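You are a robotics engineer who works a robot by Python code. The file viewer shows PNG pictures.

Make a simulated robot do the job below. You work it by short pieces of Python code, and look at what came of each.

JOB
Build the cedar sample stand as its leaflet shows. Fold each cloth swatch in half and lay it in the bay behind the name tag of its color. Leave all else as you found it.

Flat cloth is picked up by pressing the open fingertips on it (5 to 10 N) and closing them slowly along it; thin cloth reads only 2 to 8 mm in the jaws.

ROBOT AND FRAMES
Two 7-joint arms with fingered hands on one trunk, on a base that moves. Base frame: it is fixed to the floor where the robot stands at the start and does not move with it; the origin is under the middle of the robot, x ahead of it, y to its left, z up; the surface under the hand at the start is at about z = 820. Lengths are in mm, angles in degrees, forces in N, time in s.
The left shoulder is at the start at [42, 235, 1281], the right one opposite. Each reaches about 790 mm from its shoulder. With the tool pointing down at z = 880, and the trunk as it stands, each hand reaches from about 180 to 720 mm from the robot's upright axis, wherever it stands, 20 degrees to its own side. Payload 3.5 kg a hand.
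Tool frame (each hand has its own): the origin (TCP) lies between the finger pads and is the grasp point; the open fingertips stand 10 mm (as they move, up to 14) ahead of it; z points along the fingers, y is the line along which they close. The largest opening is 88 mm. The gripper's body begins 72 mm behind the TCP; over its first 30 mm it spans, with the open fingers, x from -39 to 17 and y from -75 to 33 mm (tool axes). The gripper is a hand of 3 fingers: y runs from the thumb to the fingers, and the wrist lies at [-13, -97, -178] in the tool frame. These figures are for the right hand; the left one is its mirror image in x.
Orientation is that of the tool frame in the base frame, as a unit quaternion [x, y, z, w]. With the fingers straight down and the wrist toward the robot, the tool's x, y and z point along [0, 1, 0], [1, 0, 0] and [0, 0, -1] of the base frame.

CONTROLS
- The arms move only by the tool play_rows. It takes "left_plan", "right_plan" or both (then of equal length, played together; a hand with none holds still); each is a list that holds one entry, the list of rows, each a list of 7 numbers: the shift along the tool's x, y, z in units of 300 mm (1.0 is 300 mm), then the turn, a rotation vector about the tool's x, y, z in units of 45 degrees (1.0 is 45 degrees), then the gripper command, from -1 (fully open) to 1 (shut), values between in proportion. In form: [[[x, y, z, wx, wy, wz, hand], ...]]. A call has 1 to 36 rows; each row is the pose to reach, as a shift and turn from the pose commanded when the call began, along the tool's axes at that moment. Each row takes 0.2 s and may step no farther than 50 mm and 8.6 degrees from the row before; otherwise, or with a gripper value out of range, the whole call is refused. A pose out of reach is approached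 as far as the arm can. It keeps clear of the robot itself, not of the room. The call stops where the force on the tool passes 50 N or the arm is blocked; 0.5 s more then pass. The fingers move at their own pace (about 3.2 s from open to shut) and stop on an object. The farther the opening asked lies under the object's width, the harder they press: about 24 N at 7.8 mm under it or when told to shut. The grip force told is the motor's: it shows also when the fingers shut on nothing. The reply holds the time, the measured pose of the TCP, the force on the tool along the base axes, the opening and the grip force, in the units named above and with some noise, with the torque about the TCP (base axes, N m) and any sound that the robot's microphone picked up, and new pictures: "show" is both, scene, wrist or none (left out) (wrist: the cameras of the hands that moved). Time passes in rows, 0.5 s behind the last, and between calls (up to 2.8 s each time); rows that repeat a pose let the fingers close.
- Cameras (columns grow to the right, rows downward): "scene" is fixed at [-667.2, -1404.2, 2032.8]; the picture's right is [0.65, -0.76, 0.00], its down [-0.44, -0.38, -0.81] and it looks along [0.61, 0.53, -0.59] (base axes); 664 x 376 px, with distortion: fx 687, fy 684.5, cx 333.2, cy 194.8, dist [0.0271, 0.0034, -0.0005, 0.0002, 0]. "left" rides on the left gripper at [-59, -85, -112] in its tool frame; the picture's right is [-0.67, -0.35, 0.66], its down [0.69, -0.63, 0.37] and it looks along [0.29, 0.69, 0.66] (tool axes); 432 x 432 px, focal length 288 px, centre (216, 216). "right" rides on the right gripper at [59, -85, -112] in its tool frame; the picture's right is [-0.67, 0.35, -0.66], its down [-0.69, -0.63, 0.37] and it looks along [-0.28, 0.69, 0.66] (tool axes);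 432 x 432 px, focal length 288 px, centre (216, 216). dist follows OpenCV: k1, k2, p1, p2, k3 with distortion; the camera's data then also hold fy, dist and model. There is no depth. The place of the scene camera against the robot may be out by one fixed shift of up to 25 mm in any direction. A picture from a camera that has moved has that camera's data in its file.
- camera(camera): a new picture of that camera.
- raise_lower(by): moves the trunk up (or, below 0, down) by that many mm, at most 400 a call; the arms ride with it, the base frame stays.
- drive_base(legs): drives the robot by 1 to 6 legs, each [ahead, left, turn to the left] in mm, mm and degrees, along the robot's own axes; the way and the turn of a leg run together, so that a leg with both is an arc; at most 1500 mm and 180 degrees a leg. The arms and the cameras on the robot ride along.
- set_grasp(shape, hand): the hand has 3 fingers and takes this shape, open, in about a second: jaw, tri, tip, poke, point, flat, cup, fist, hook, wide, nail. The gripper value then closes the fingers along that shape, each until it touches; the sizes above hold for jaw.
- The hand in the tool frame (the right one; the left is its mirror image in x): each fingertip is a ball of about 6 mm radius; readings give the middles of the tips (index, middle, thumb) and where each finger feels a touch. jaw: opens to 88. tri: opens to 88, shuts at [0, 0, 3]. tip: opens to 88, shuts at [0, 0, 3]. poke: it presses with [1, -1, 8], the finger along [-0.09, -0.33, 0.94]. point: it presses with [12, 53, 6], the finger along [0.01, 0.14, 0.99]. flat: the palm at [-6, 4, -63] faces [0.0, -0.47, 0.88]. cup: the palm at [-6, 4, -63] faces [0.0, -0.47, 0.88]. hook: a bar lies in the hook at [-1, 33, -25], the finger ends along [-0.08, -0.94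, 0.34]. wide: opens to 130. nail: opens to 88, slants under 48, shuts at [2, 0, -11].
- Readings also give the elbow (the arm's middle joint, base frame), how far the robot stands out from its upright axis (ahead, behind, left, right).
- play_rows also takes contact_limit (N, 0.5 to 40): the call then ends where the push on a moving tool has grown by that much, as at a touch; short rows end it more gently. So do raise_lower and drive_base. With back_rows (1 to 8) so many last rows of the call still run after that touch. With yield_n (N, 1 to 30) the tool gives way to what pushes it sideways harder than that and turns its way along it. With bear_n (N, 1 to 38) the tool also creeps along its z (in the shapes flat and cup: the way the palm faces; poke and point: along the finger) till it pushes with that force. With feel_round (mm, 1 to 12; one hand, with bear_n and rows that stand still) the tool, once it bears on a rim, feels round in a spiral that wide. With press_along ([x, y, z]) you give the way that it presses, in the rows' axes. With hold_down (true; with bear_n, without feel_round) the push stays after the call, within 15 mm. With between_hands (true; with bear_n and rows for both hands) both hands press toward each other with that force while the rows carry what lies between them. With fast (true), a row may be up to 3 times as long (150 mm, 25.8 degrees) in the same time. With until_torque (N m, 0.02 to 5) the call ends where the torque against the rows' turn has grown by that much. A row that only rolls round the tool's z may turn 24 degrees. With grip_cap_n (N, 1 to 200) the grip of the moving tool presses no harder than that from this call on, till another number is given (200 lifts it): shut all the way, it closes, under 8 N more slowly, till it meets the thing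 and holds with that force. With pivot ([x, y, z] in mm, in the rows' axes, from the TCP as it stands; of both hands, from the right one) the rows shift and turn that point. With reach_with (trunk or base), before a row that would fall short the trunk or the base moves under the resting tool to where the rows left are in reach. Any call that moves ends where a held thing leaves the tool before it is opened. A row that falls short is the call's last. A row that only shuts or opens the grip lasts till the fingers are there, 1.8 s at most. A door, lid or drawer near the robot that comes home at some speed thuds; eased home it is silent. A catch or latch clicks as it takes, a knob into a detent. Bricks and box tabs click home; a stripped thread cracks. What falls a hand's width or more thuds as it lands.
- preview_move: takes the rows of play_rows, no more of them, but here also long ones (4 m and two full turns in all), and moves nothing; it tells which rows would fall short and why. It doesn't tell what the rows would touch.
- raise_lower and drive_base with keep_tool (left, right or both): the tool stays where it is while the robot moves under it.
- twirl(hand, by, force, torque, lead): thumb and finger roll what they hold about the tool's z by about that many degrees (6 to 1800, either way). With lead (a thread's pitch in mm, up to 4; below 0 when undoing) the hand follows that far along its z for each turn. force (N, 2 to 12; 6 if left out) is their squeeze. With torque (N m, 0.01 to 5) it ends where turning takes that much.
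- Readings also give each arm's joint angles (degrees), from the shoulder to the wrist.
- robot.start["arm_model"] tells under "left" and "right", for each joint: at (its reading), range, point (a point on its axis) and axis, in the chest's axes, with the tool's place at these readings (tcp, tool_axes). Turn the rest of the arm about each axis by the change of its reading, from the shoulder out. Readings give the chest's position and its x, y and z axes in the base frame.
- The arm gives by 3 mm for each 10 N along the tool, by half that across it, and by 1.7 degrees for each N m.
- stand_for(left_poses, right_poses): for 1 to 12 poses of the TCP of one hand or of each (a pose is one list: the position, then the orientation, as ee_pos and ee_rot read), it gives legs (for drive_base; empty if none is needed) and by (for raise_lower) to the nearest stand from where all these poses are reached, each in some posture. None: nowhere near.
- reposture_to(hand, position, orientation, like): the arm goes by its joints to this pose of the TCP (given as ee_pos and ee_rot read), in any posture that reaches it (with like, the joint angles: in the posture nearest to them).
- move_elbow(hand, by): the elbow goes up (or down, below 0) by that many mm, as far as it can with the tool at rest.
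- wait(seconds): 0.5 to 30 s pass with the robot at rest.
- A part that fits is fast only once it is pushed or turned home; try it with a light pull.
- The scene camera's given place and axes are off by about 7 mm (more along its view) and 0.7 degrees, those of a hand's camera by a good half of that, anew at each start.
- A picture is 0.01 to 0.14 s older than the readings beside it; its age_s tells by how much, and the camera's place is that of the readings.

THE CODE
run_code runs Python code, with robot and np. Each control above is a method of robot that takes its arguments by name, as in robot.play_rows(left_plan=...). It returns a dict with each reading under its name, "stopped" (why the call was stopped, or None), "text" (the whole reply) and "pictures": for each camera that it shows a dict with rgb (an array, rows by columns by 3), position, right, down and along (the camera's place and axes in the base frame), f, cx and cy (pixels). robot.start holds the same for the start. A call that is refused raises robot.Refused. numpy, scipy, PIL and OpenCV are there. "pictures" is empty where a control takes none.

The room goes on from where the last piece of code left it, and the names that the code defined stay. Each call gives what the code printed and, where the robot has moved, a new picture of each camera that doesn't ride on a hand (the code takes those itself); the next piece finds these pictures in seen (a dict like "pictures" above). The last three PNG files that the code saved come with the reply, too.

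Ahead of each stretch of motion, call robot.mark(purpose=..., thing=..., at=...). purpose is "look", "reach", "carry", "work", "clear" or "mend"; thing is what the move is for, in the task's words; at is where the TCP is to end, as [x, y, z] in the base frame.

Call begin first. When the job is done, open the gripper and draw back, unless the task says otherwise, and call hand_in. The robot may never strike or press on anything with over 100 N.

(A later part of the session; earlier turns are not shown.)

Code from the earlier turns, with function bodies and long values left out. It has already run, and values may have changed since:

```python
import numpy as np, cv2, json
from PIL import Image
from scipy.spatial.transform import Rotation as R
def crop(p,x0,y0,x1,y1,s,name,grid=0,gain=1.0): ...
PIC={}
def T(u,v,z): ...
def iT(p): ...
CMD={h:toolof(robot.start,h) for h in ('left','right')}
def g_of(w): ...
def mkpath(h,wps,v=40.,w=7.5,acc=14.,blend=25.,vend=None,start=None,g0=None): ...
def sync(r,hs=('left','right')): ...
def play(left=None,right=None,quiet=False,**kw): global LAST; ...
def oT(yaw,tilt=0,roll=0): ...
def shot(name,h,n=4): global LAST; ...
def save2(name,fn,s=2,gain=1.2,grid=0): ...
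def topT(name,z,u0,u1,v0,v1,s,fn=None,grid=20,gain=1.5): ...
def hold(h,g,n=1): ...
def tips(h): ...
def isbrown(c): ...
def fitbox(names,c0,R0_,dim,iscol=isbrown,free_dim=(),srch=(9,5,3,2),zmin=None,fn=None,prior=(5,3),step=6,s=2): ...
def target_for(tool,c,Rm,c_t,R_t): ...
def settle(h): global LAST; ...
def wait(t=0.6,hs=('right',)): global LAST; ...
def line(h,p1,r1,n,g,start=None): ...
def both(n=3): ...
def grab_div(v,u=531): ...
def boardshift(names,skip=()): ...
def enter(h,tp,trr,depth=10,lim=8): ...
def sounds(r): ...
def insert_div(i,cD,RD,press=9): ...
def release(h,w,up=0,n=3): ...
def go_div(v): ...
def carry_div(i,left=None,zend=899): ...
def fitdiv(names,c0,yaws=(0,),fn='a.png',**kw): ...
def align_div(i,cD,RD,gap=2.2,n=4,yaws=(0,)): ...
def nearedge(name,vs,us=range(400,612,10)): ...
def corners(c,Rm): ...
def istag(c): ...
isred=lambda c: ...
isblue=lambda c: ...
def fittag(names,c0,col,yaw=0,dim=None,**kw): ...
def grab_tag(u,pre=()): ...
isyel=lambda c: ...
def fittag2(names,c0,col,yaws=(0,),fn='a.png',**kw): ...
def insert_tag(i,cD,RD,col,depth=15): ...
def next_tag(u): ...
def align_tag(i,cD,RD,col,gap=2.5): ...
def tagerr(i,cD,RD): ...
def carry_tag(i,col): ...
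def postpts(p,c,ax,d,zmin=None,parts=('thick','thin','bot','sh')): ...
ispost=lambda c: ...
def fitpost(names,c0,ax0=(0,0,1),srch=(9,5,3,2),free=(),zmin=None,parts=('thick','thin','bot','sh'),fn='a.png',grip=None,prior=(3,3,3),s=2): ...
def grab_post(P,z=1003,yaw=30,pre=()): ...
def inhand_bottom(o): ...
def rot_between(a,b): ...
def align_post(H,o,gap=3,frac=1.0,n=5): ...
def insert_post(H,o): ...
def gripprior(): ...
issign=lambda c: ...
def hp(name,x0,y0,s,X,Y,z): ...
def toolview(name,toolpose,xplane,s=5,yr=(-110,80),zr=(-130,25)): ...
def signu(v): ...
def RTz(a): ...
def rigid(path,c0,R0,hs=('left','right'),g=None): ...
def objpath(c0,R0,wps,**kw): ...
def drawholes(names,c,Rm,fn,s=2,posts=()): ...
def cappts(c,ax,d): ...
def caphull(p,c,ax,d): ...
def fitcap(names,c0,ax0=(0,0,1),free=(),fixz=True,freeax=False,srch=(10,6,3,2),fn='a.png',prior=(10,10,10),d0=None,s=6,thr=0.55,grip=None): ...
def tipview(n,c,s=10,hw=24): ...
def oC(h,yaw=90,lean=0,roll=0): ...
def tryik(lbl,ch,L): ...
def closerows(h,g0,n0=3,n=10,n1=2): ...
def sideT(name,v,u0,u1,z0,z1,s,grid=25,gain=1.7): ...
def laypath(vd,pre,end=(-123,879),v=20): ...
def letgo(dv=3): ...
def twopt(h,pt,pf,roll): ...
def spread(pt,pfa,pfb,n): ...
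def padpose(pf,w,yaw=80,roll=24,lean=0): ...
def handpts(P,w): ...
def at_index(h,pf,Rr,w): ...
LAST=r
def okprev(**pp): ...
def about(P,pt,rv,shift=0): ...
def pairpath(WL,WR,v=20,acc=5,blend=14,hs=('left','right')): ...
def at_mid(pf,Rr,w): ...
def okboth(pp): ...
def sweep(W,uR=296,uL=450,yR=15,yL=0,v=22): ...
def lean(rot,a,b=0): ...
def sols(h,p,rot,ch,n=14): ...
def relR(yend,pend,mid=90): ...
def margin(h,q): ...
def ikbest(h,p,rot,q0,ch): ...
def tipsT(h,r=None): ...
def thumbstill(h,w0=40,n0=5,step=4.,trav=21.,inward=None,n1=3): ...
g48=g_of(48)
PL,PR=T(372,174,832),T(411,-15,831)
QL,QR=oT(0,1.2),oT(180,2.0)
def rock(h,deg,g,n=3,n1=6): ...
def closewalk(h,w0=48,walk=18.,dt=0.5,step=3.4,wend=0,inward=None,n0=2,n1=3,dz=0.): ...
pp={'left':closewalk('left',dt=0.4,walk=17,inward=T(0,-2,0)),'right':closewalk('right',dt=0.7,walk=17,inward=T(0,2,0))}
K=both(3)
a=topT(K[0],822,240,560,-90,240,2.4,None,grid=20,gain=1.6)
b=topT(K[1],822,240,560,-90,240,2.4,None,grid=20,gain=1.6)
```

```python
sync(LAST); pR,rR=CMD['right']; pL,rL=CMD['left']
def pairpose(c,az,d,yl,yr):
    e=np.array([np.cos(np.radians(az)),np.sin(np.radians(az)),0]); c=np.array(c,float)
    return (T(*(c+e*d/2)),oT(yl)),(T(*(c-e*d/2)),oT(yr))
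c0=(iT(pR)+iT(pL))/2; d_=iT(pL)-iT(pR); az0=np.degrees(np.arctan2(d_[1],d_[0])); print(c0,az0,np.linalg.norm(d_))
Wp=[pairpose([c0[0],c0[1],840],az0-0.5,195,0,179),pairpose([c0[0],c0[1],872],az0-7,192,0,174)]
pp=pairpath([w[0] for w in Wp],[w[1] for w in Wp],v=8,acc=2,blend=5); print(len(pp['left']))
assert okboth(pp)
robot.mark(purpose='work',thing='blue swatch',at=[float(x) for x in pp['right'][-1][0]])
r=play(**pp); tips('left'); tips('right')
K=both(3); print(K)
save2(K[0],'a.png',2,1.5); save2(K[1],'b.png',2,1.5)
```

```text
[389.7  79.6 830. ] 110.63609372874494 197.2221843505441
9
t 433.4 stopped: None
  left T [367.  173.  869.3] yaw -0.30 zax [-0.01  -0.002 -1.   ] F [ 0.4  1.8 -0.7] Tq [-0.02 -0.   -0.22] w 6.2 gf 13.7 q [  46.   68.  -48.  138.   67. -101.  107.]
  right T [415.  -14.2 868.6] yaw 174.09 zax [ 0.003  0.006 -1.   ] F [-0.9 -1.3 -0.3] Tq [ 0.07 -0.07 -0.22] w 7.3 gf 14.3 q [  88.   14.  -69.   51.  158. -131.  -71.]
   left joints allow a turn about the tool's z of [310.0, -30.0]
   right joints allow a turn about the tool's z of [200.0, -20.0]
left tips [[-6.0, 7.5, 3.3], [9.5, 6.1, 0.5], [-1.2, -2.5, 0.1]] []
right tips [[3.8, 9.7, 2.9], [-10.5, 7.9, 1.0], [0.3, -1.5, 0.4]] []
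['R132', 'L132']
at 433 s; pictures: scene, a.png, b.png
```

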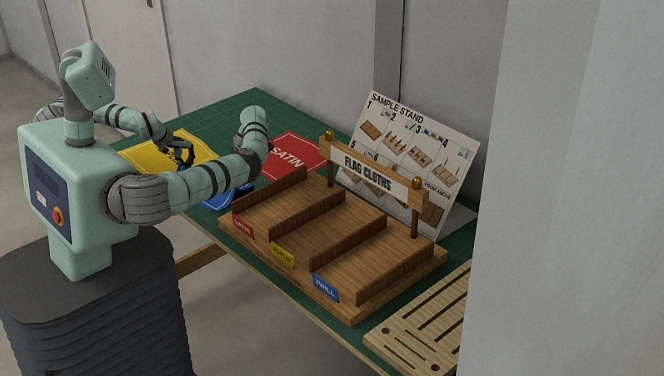

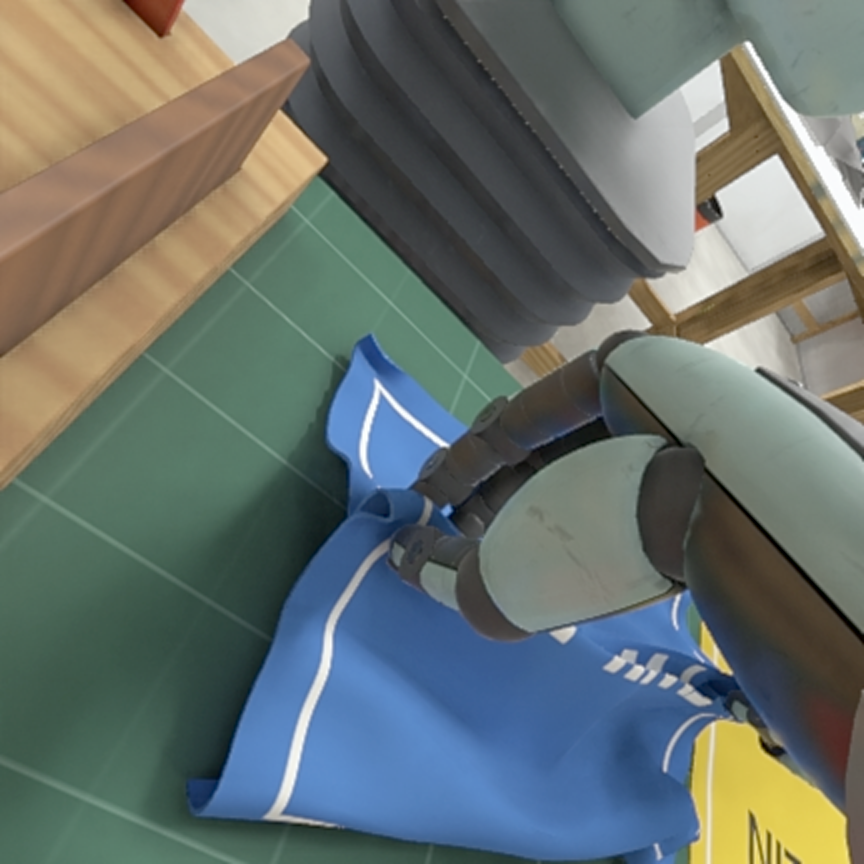

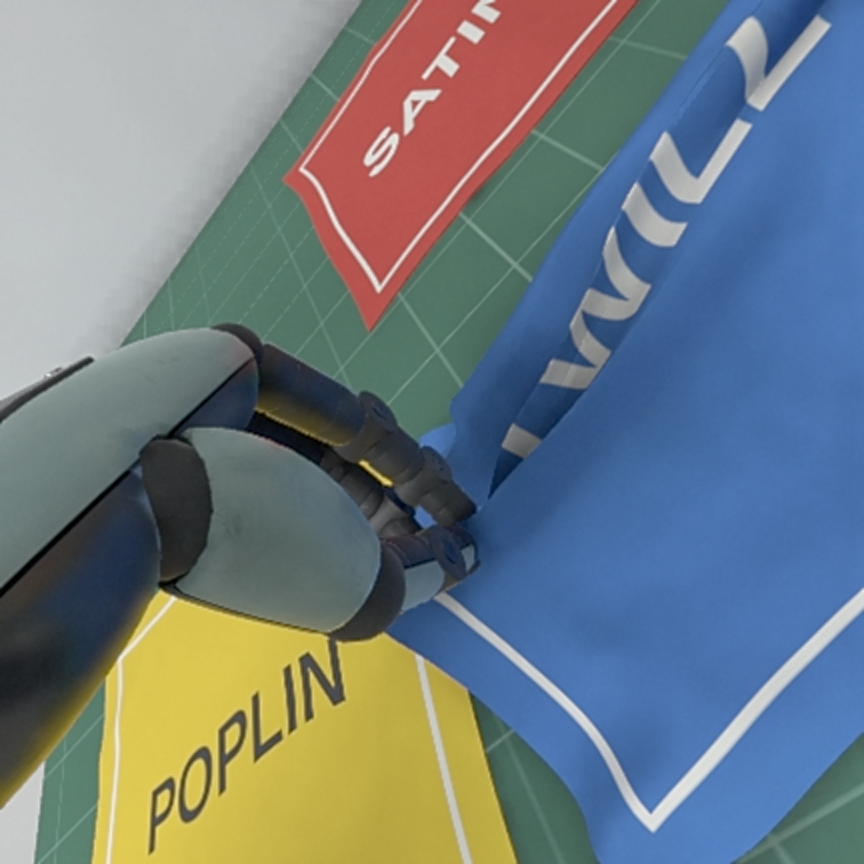

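```python
pL,rL=CMD['left']; pR,rR=CMD['right']
dn=pairpath([(T(366,173,829),oT(0,0))],[(T(417,-14,839),oT(177))],v=8,acc=2.5,blend=5)
n=14; op=[(T(366+10*i/n,173,828.6),oT(0,0),g_of(7+73*i/n)) for i in range(1,n+1)]
op+=[op[-1]]*2
up=[(T(376,173,z),oT(0,0),g_of(w)) for z,w in ((833,80),(839,80),(845,76),(849,70),(851,64),(852,58),(852.3,53),(852.5,48))]
pp={'left':dn['left']+op+up,'right':dn['right']}; print(len(pp['left']))
assert okboth(pp)
robot.mark(purpose='mend',thing='blue swatch',at=[float(x) for x in pp['left'][-1][0]])
r=play(**pp); tips('left'); tips('right')
K=both(3); print(K)
a=topT(K[0],822,240,560,-90,240,2.4,None,grid=20,gain=1.6); b=topT(K[1],822,240,560,-90,240,2.4,None,grid=20,gain=1.6)
Image.fromarray(np.hstack([a,b])).save('c.png'); save2(K[0],'a.png',2,1.5); save2(K[1],'b.png',2,1.5)
```

```text
32
t 441.1 stopped: None
  left T [376.5 172.8 848.8] yaw -0.30 zax [-0.01  -0.002 -1.   ] F [-0.1  1.  -2.3] Tq [-0.07 -0.25 -0.22] w 46.7 gf 0.1 q [ 44.  66. -49. 134.  63. -98. 104.]
  right T [419.7 -14.5 835.1] yaw 176.78 zax [ 0.004  0.002 -1.   ] F [-1.3 -1.5  0.8] Tq [ 0.2  -0.05 -0.24] w 7.3 gf 13.9 q [  86.    9.  -69.   43.  153. -132.  -77.]
   left joints allow a turn about the tool's z of [310.0, -40.0]
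   right joints allow a turn about the tool's z of [210.0, -140.0]
left tips [[-4.9, 28.2, 3.8], [9.7, 30.7, 2.8], [0.1, -29.4, 2.2]] []
right tips [[3.8, 9.7, 2.9], [-10.5, 7.9, 1.0], [0.3, -1.5, 0.4]] []
['R133', 'L133']
at 441 s; pictures: scene, c.png, a.png, b.png
```

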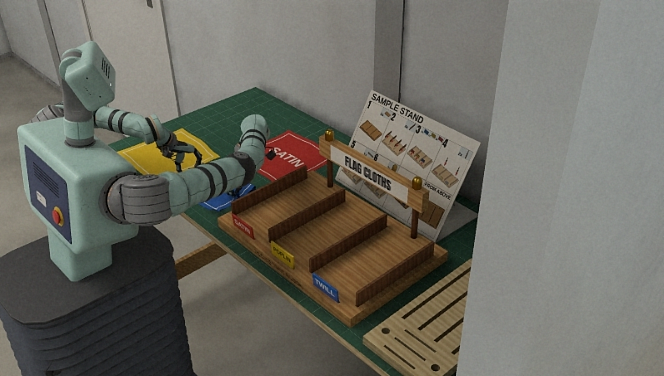

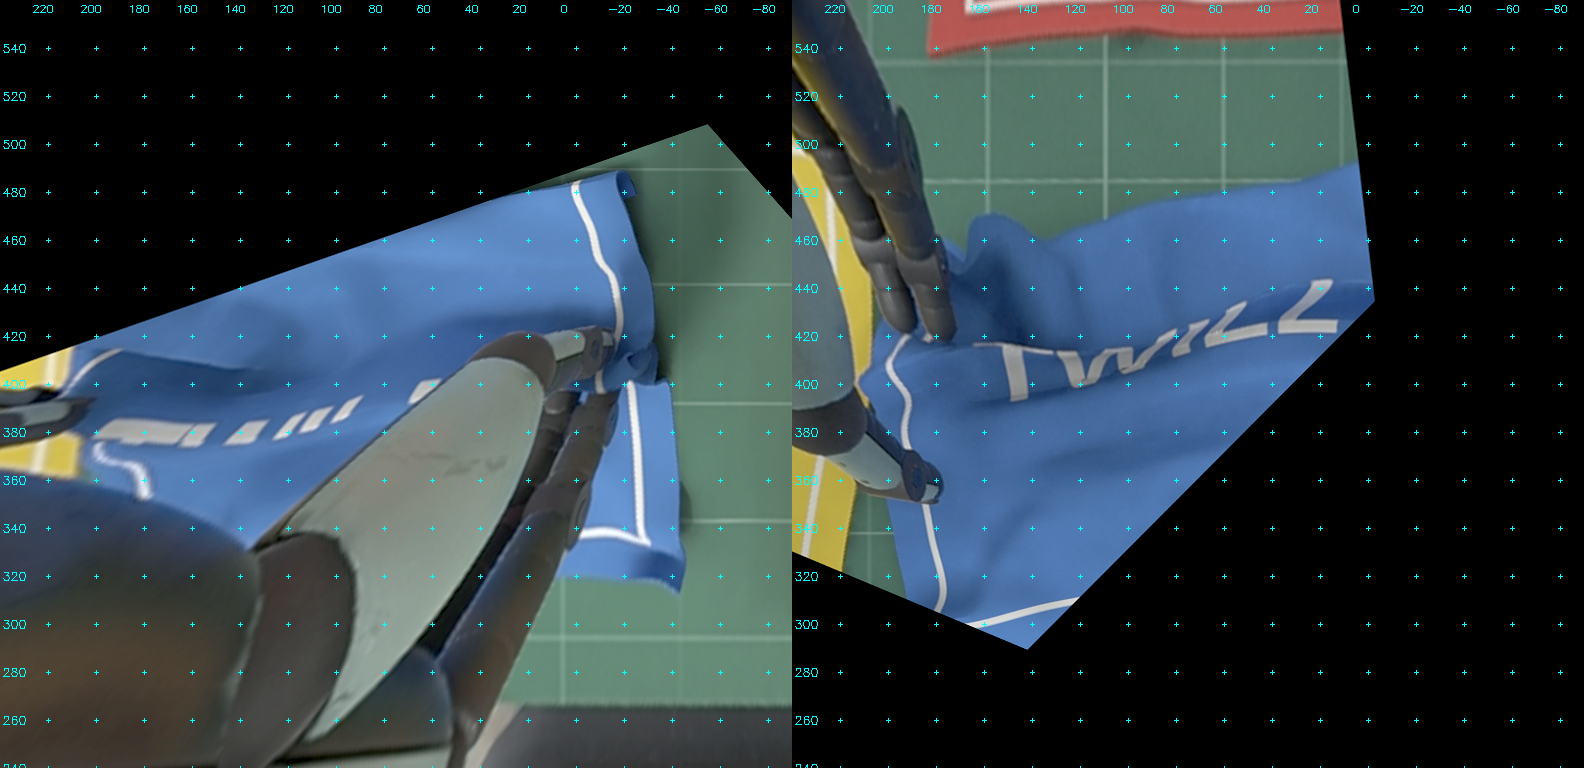

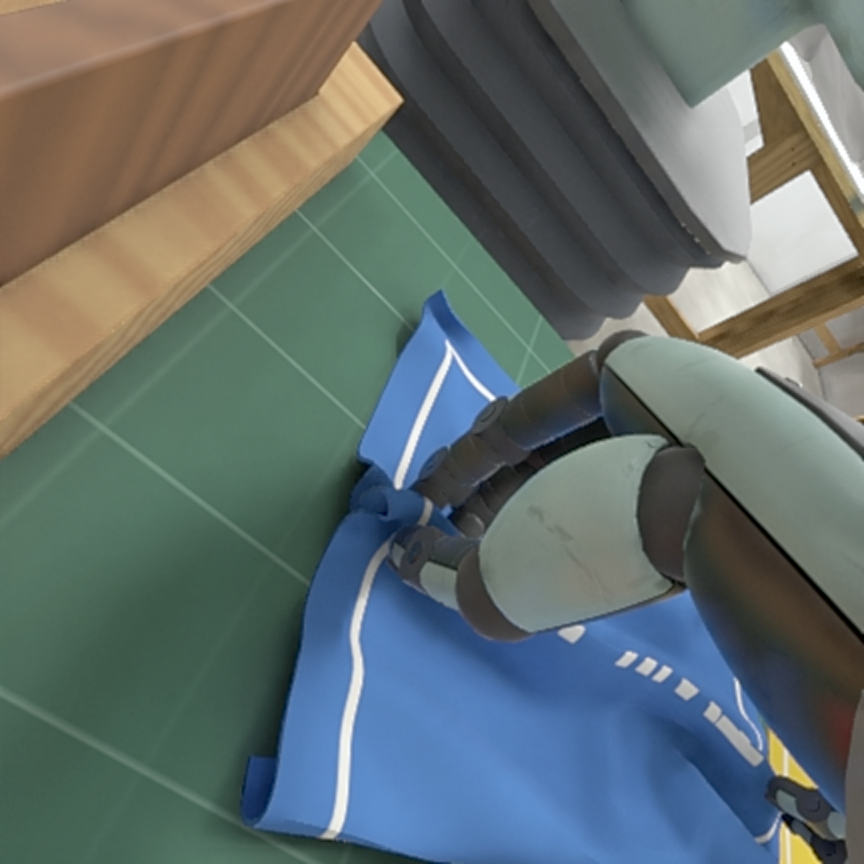

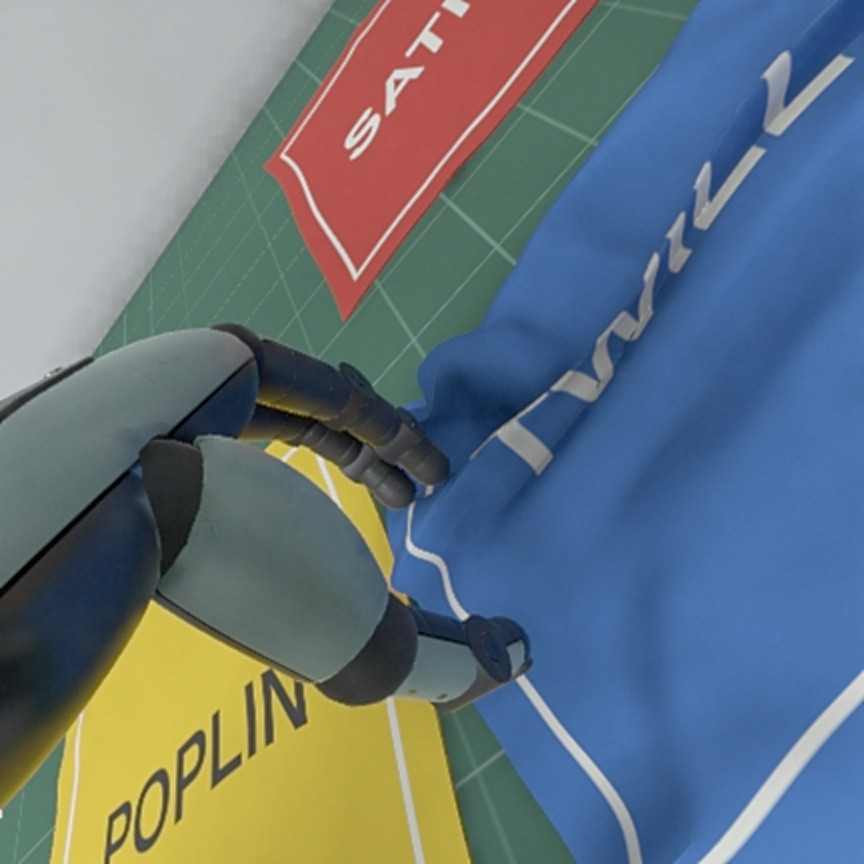

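```python
g34=g_of(34); QL=oT(4,-0.2)
p=[(T(380,173,853),oT(1,0),g_of(44)),(T(387,173,855),oT(2,0),g_of(39)),(T(393,173,853),oT(3,0),g34),(T(394.5,173,847),QL,g34),(T(394,173,840),QL,g34),(T(393.5,173,834),QL,g34),(T(393.5,173,831),QL,g34)]
assert okprev(left=p)
robot.mark(purpose='mend',thing='blue swatch',at=[float(x) for x in p[-1][0]])
r=play(left=p)
r=play(left=hold('left',g34,8),bear_n=9); tips('left')
shot('L134','left',3); shot('R134','right',3); save2('L134','b.png',2,1.5); save2('R134','a.png',2,1.5)
topT('L134',822,240,560,-90,240,2.4,'c.png',grid=20,gain=1.6);
```

```text
t 442.8 stopped: None
  left T [393.7 172.7 830.3] yaw 3.92 zax [-0.007  0.001 -1.   ] F [0.7 1.6 5.8] Tq [-0.02 -0.01 -0.19] w 34.6 gf 0.1 q [ 44.  62. -50. 129.  60. -99. 106.]
   left joints allow a turn about the tool's z of [310.0, -40.0]
t 444.7 stopped: None
  left T [393.7 172.5 830.5] yaw 3.92 zax [-0.003  0.003 -1.   ] F [-0.9  1.1  9.9] Tq [ 0.06 -0.28 -0.14] w 33.8 gf 0.1 q [ 44.  62. -50. 129.  59. -99. 106.]
   left_mean force [0.53, 0.46, 8.98]
   right_mean force [-1.83, -1.21, 0.02]
   left joints allow a turn about the tool's z of [310.0, -40.0]
left tips [[-5.3, 22.2, 3.5], [8.8, 23.0, 3.2], [0.5, -24.0, 3.0]] []
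at 445 s; pictures: scene, b.png, a.png, c.png
```

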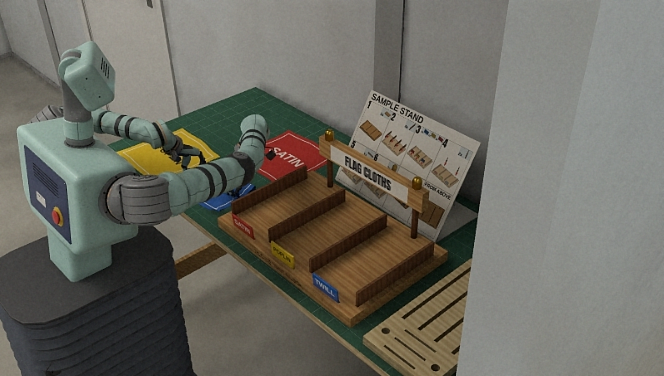

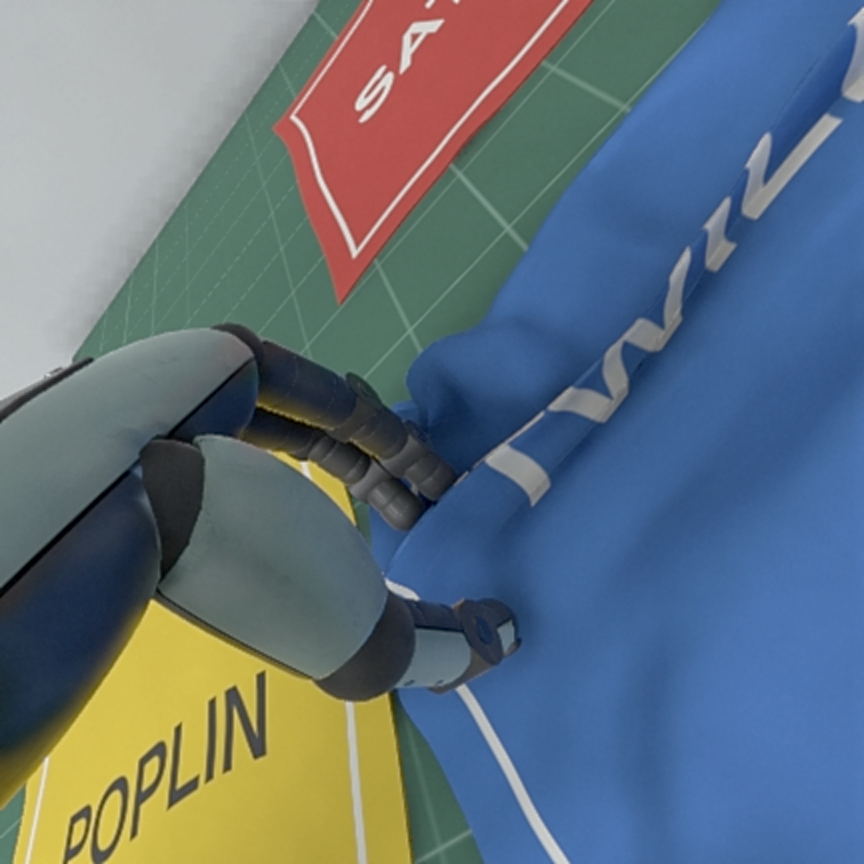

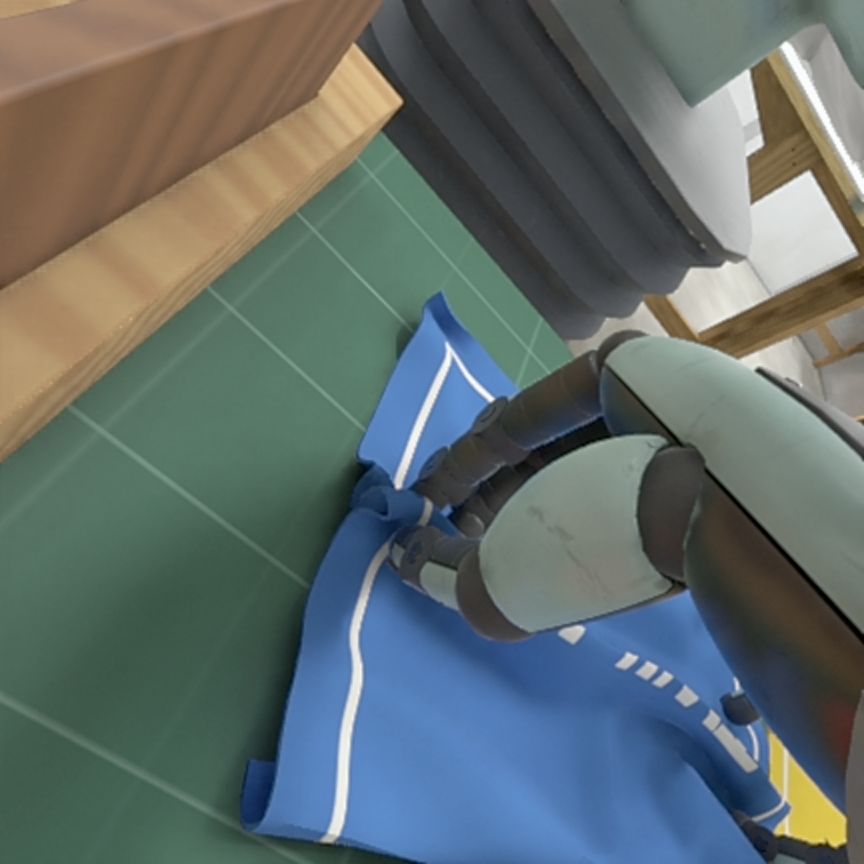

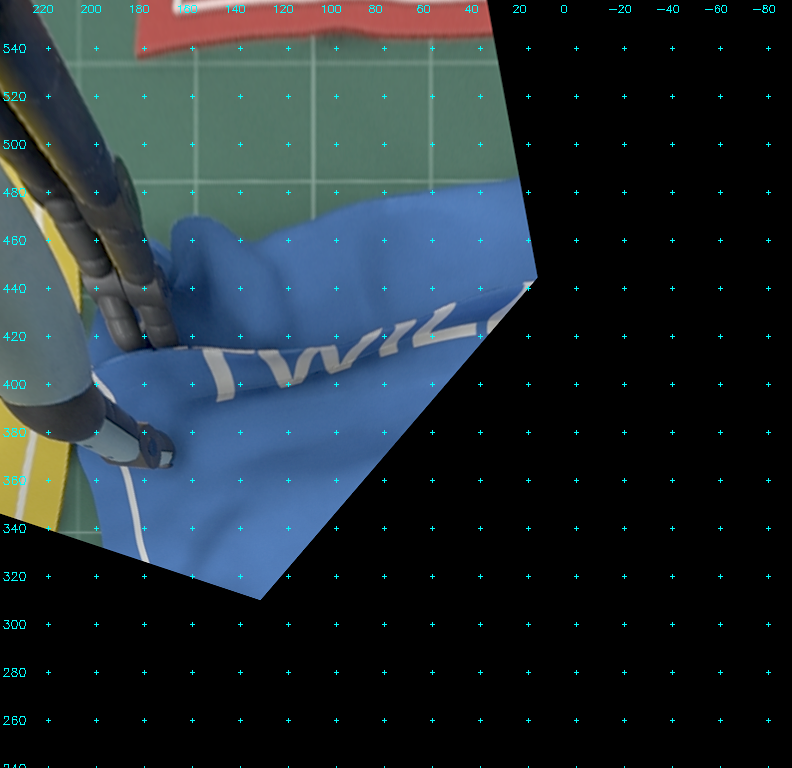

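```python
p=closewalk('left',w0=34,dt=0.4,walk=6)
robot.mark(purpose='work',thing='blue swatch',at=[float(x) for x in p[-1][0]])
r=play(left=p,grip_cap_n=14); tips('left')
shot('L135','left',3); save2('L135','c.png',2,1.5)
sync(LAST); pR,rR=CMD['right']; pL,rL=CMD['left']
c0=(iT(pR)+iT(pL))/2; d_=iT(pL)-iT(pR); az0=np.degrees(np.arctan2(d_[1],d_[0])); print(c0,az0,np.linalg.norm(d_))
if LAST['left_gripper_width']>3:
    Wp=[pairpose([c0[0],c0[1],843],az0-0.5,190,3,176),pairpose([c0[0],c0[1],880],az0-5,191,0,171)]
    pp=pairpath([w[0] for w in Wp],[w[1] for w in Wp],v=9,acc=2,blend=5); print(len(pp['left']))
    assert okboth(pp)
    robot.mark(purpose='work',thing='blue swatch',at=[float(x) for x in pp['right'][-1][0]])
    r=play(**pp); tips('left'); tips('right')
    K=both(3); print(K)
    save2(K[0],'a.png',2,1.5); save2(K[1],'b.png',2,1.5)
```

```text
t 448.6 stopped: None
  left T [388.6 171.4 830.2] yaw 3.92 zax [ 0.003  0.    -1.   ] F [ 2.6 -0.6  6. ] Tq [-0.01 -0.37 -0.2 ] w 2.7 gf 14.0 q [  43.   62.  -50.  131.   59. -100.  107.]
   left_mean force [3.88, 0.29, 6.61]
   right_mean force [-2.03, -1.28, 0.11]
   left joints allow a turn about the tool's z of [310.0, -40.0]
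left tips [[-4.4, 5.5, 2.7], [9.4, 3.9, 2.1], [-1.3, -6.0, 1.4]] []
[404.1  78.1 832.5] 99.40797855255089 189.12078151276762
at 449 s; pictures: scene, c.png
```

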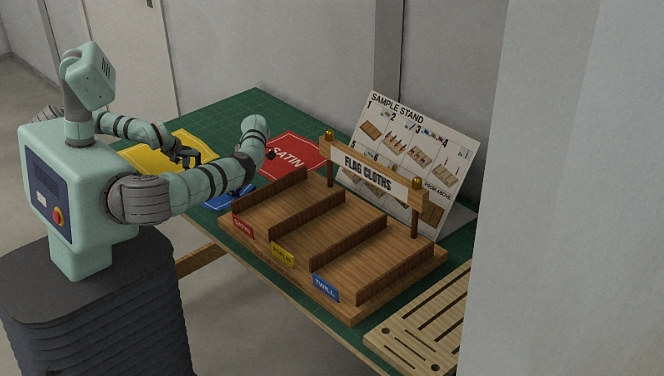

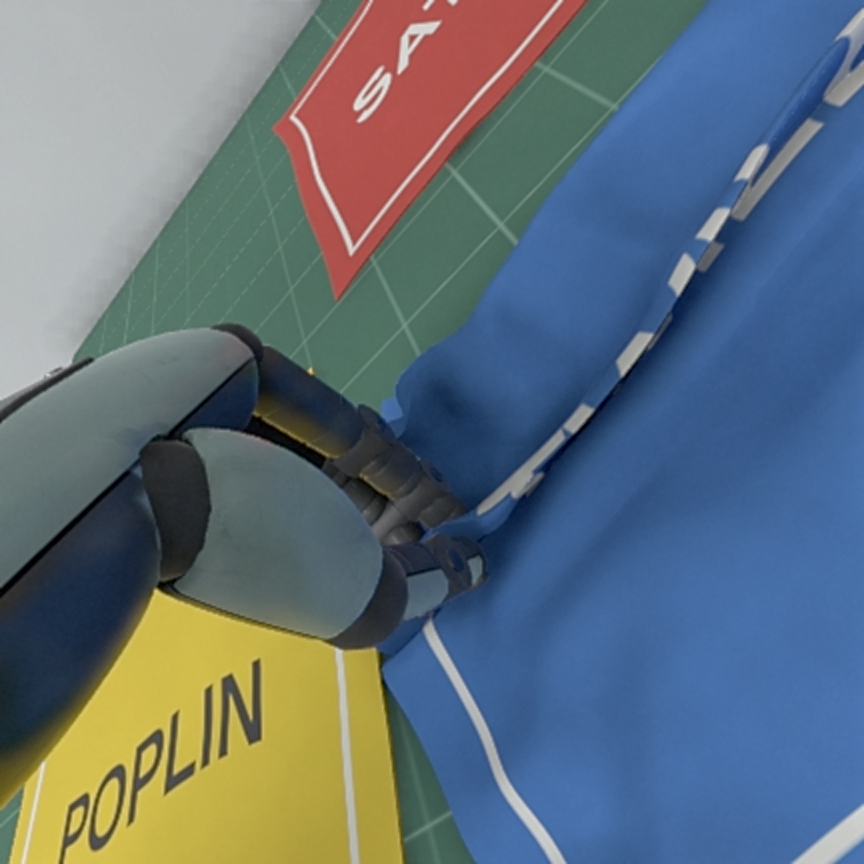

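```python
shot('R135','right',4); shot('S19','scene',4)
a=topT('L133',822,260,500,40,240,3,None,grid=20,gain=1.6); b=topT('L134',822,260,500,40,240,3,None,grid=20,gain=1.6); c=topT('L135',822,260,500,40,240,3,None,grid=20,gain=1.6)
Image.fromarray(np.hstack([a,b,c])).save('c.png'); crop(PIC['R135'],260,280,432,432,5,'a.png',0,1.6); crop(PIC['L135'],170,130,360,340,4,'b.png',0,1.7)
```

```text
at 449 s; pictures: c.png, a.png, b.png
```

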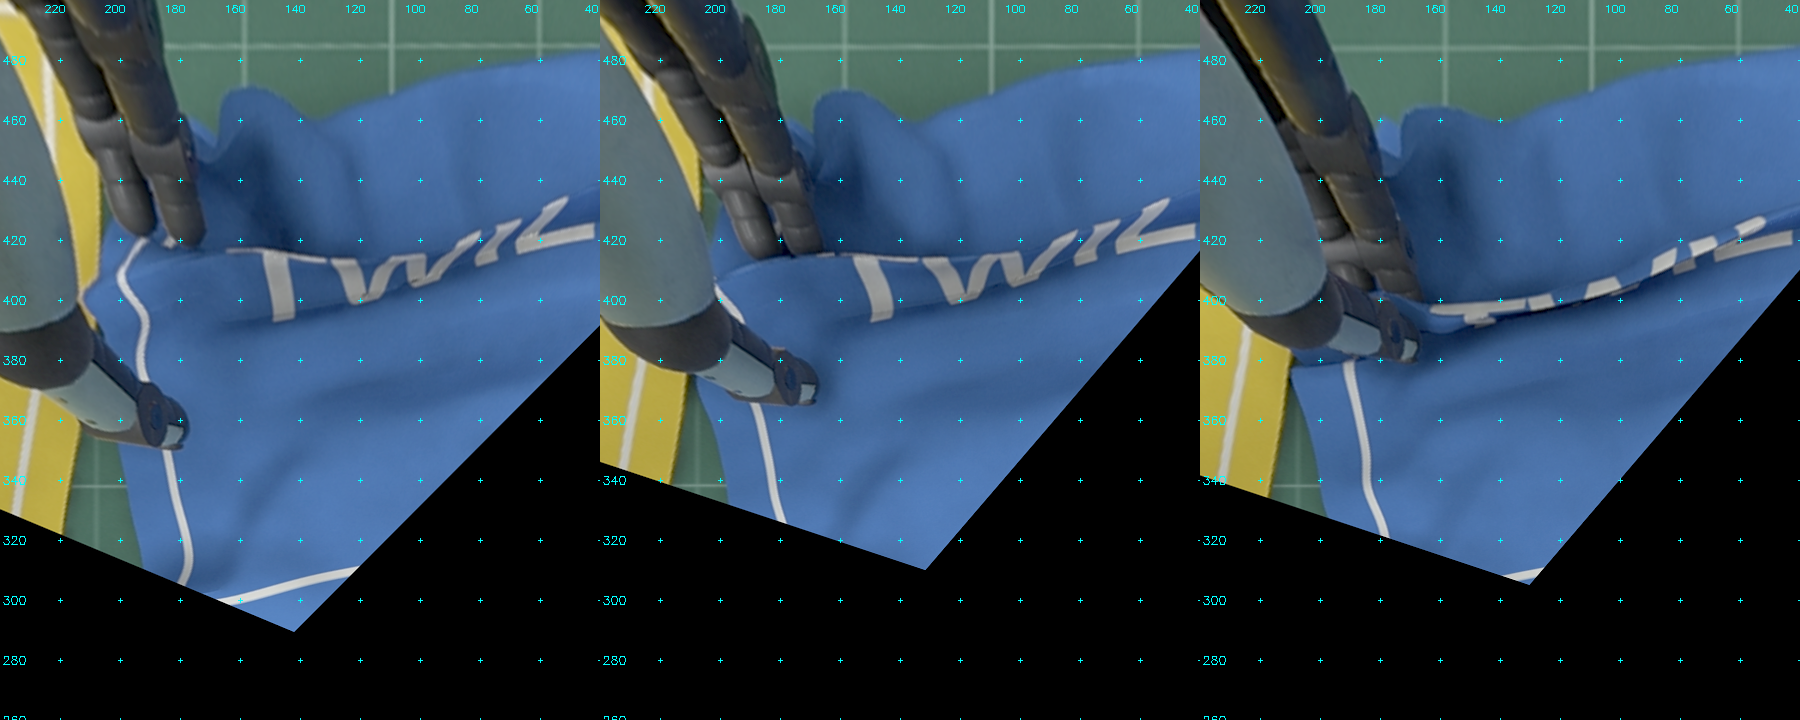

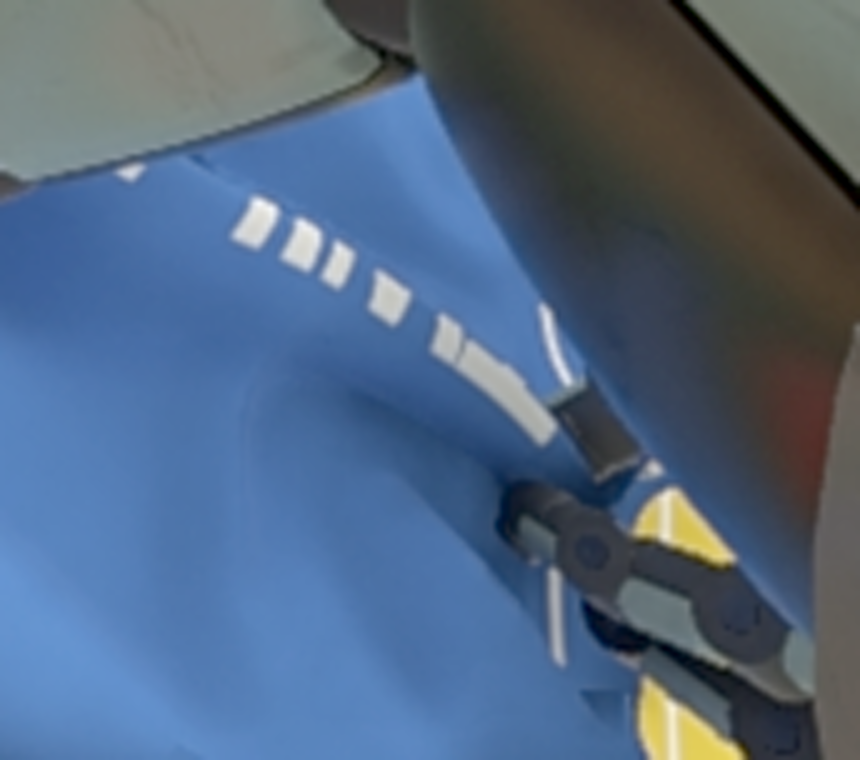

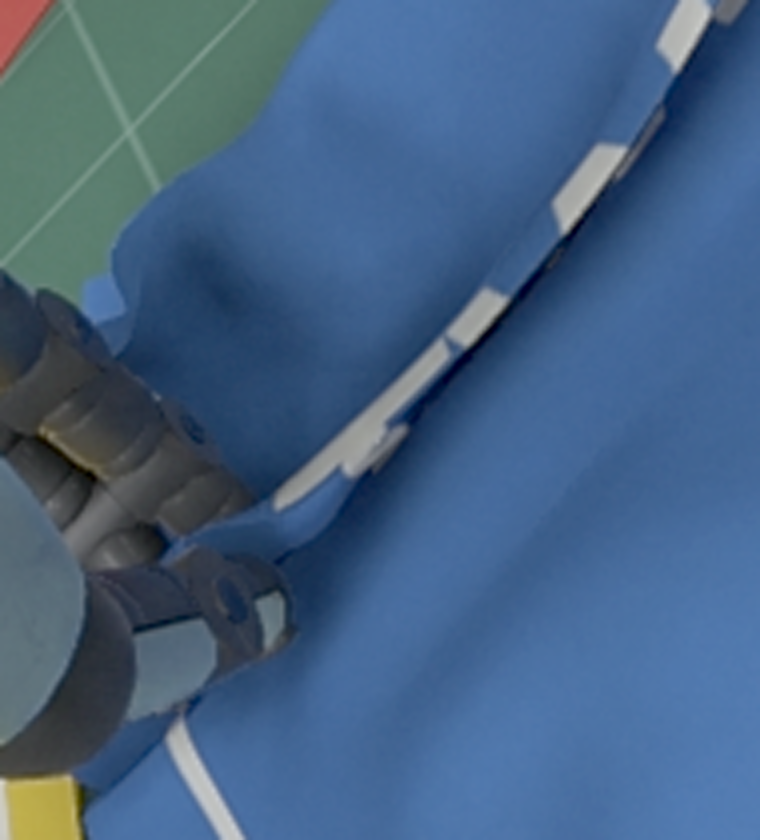

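```python
Wp=[pairpose([c0[0],c0[1],843],az0-0.5,189,3,176),pairpose([c0[0]-2,c0[1],885],az0-5,190,0,170)]
pp=pairpath([w[0] for w in Wp],[w[1] for w in Wp],v=9,acc=2,blend=5); print(len(pp['left']))
assert okboth(pp)
robot.mark(purpose='work',thing='blue swatch',at=[float(x) for x in pp['right'][-1][0]])
r=play(**pp); tips('left'); tips('right')
K=both(3); print(K)
save2(K[0],'a.png',2,1.5); save2(K[1],'b.png',2,1.5)
```

```text
10
t 450.9 stopped: None
  left T [394.3 174.3 882. ] yaw -0.30 zax [-0.01  -0.002 -1.   ] F [-0.9  1.4 -0.1] Tq [-0.19 -0.21 -0.36] w 2.2 gf 14.1 q [  49.   67.  -46.  133.   70. -100.  102.]
  right T [409.8 -15.8 884.8] yaw 170.26 zax [-0.003 -0.003 -1.   ] F [-0.1 -1.4  0.4] Tq [ 0.14  0.18 -0.04] w 7.3 gf 13.8 q [  88.   17.  -68.   56.  159. -129.  -65.]
   left joints allow a turn about the tool's z of [310.0, -40.0]
   right joints allow a turn about the tool's z of [200.0, -10.0]
left tips [[-3.0, 7.6, 3.6], [9.4, 3.9, 2.1], [-1.3, -6.0, 1.4]] []
right tips [[3.8, 9.7, 2.9], [-10.5, 7.9, 1.0], [0.3, -1.5, 0.4]] []
['R134', 'L134']
at 451 s; pictures: scene, a.png, b.png
```

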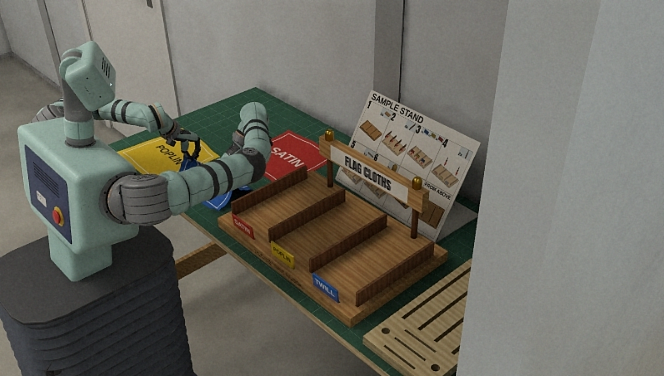

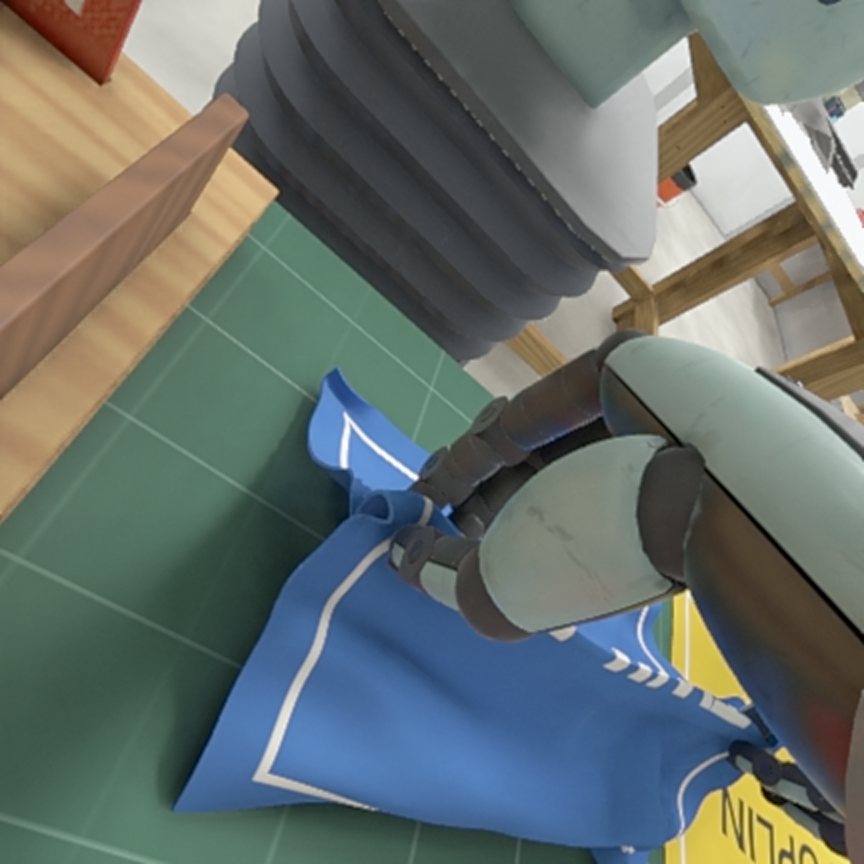

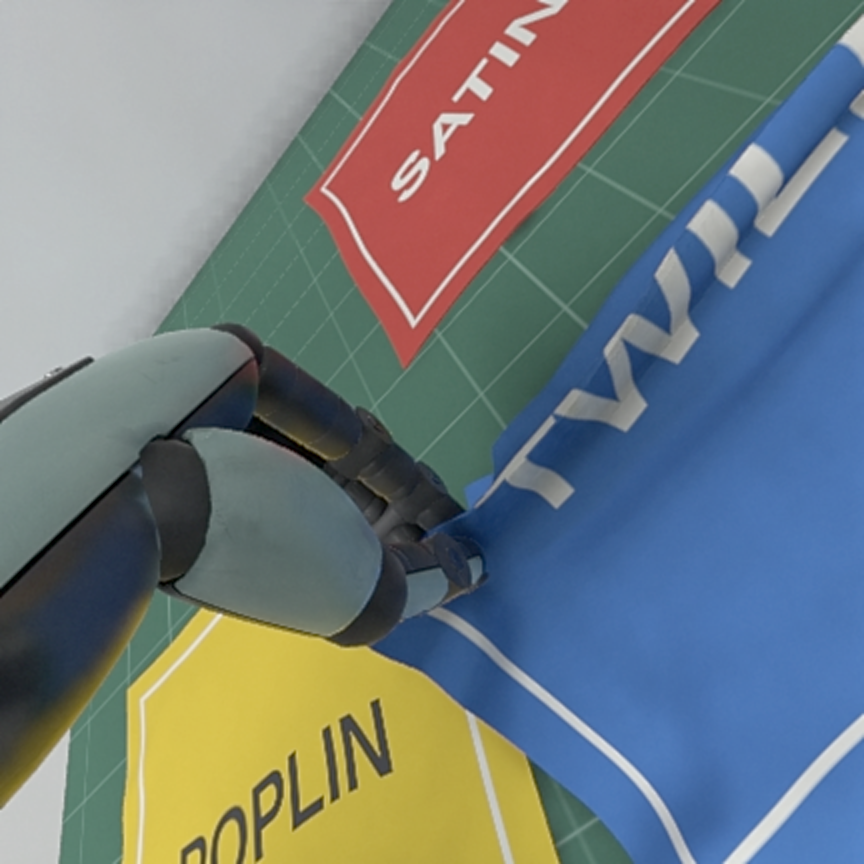

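```python
Wp=[pairpose([400,78,950],88,191,-3,158),pairpose([393,70,1000],66,192,-24,143),pairpose([386,62,1022],45,192,-45,127),pairpose([377,53,1035],22,193,-68,108),pairpose([368,45,1040],0,193,-90,90)]
pp=pairpath([w[0] for w in Wp],[w[1] for w in Wp],v=18,acc=4,blend=12); print(len(pp['left']))
print([round(np.linalg.norm(a[0]-b[0]),1) for a,b in zip(pp['left'],pp['right'])])
assert okboth(pp)
robot.mark(purpose='carry',thing='blue swatch',at=[float(x) for x in pp['right'][-1][0]])
r=play(**pp); tips('left'); tips('right')
K=both(1); print(K); shot('S20','scene',3)
save2(K[0],'a.png',2,1.5); save2(K[1],'b.png',2,1.5); crop(PIC['S20'],130,60,330,230,5,'c.png',0,1.4)
```

```text
21
[np.float64(190.0), np.float64(190.0), np.float64(190.1), np.float64(190.3), np.float64(190.6), np.float64(189.7), np.float64(188.1), np.float64(188.3), np.float64(190.2), np.float64(190.0), np.float64(188.8), np.float64(190.1), np.float64(190.0), np.float64(188.6), np.float64(189.7), np.float64(191.2), np.float64(189.8), np.float64(189.6), np.float64(190.7), np.float64(192.1), np.float64(193.0)]
t 455.7 stopped: None
  left T [ 464.7   45.8 1036.3] yaw -89.87 zax [-0.006 -0.    -1.   ] F [-2.   2.1 -1. ] Tq [-0.3  -0.13  0.02] w 2.2 gf 13.7 q [  77.   43.  -35.   88.  131. -106.    1.]
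  right T [ 271.4   44.  1040.5] yaw 90.47 zax [-0.004 -0.002 -1.   ] F [ 0.6 -0.9  1. ] Tq [-0.07  0.06 -0.07] w 7.0 gf 14.2 q [108.  43. -72. 120. 114. -61.  29.]
   left joints allow a turn about the tool's z of [40.0, -170.0]
   right joints allow a turn about the tool's z of [140.0, -70.0]
left tips [[-3.0, 7.6, 3.6], [9.1, 3.2, 2.3], [-1.8, -5.2, 1.1]] []
right tips [[3.8, 9.7, 2.9], [-10.5, 7.9, 1.0], [-1.3, -1.9, 0.7]] []
['R135', 'L135']
at 456 s; pictures: scene, a.png, b.png, c.png
```

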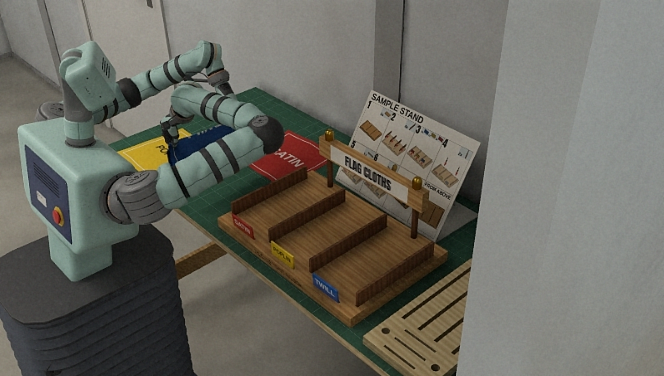

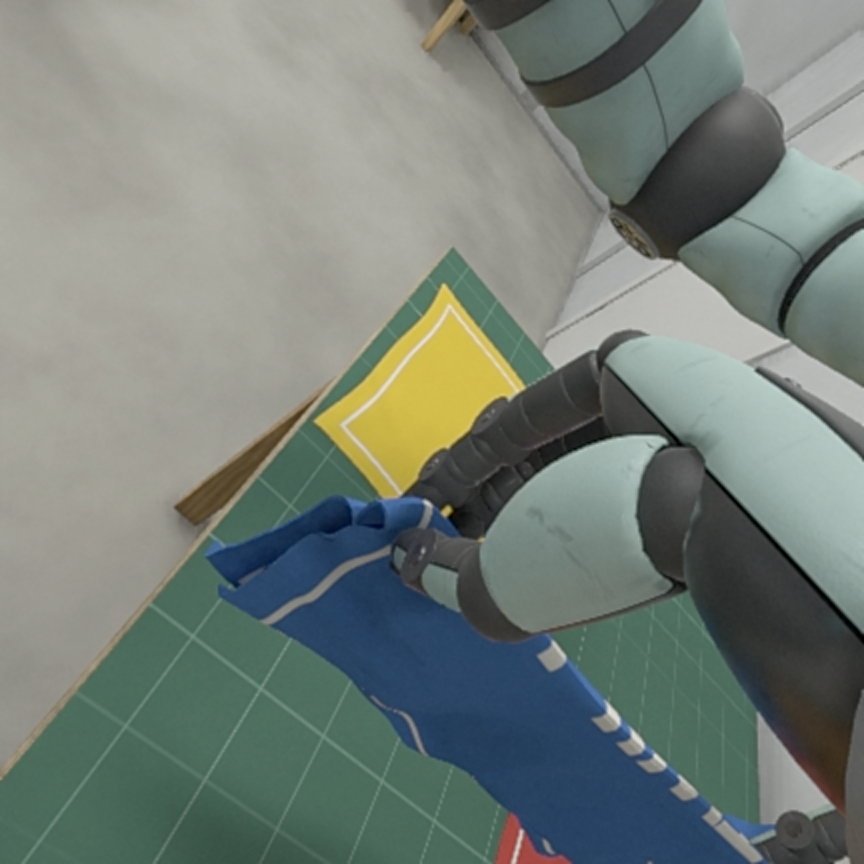

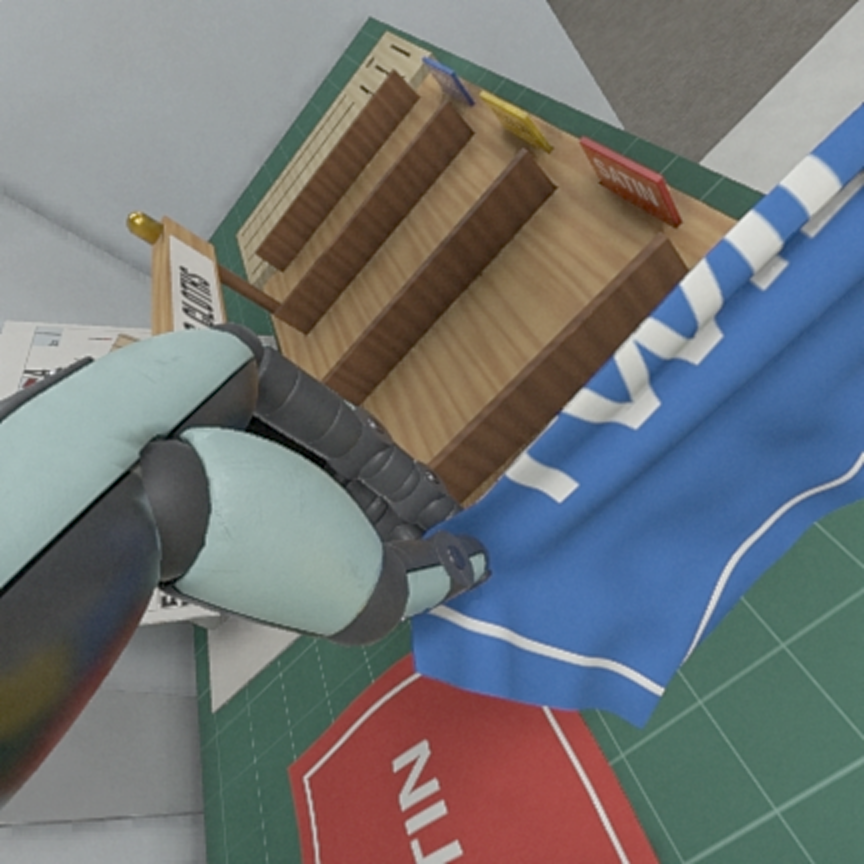

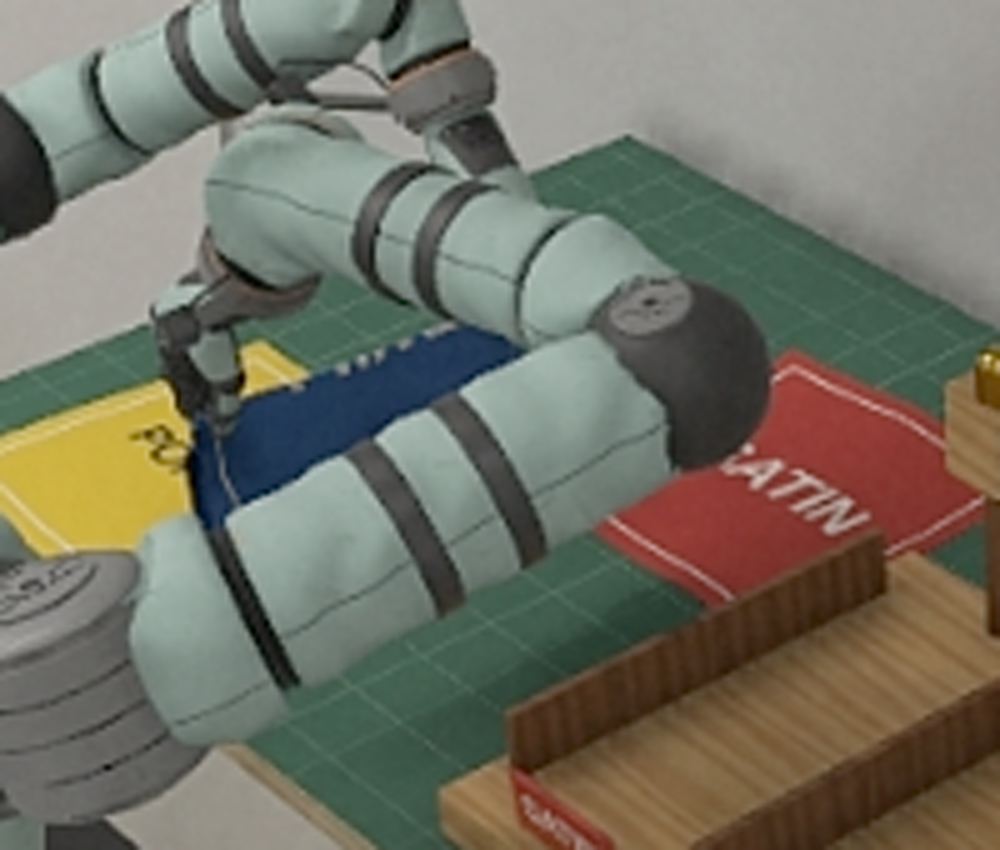

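```python
K=both(3); print(K)
a=sideT(K[0],36,220,520,900,1070,3,grid=20); b=sideT(K[1],54,220,520,900,1070,3,grid=20)
Image.fromarray(np.vstack([a,b])).save('c.png'); crop(PIC[K[0]],90,230,330,432,4,'a.png',0,2.0); crop(PIC[K[1]],190,180,432,380,4,'b.png',0,1.5)
```

```text
['R136', 'L136']
at 456 s; pictures: c.png, a.png, b.png
```

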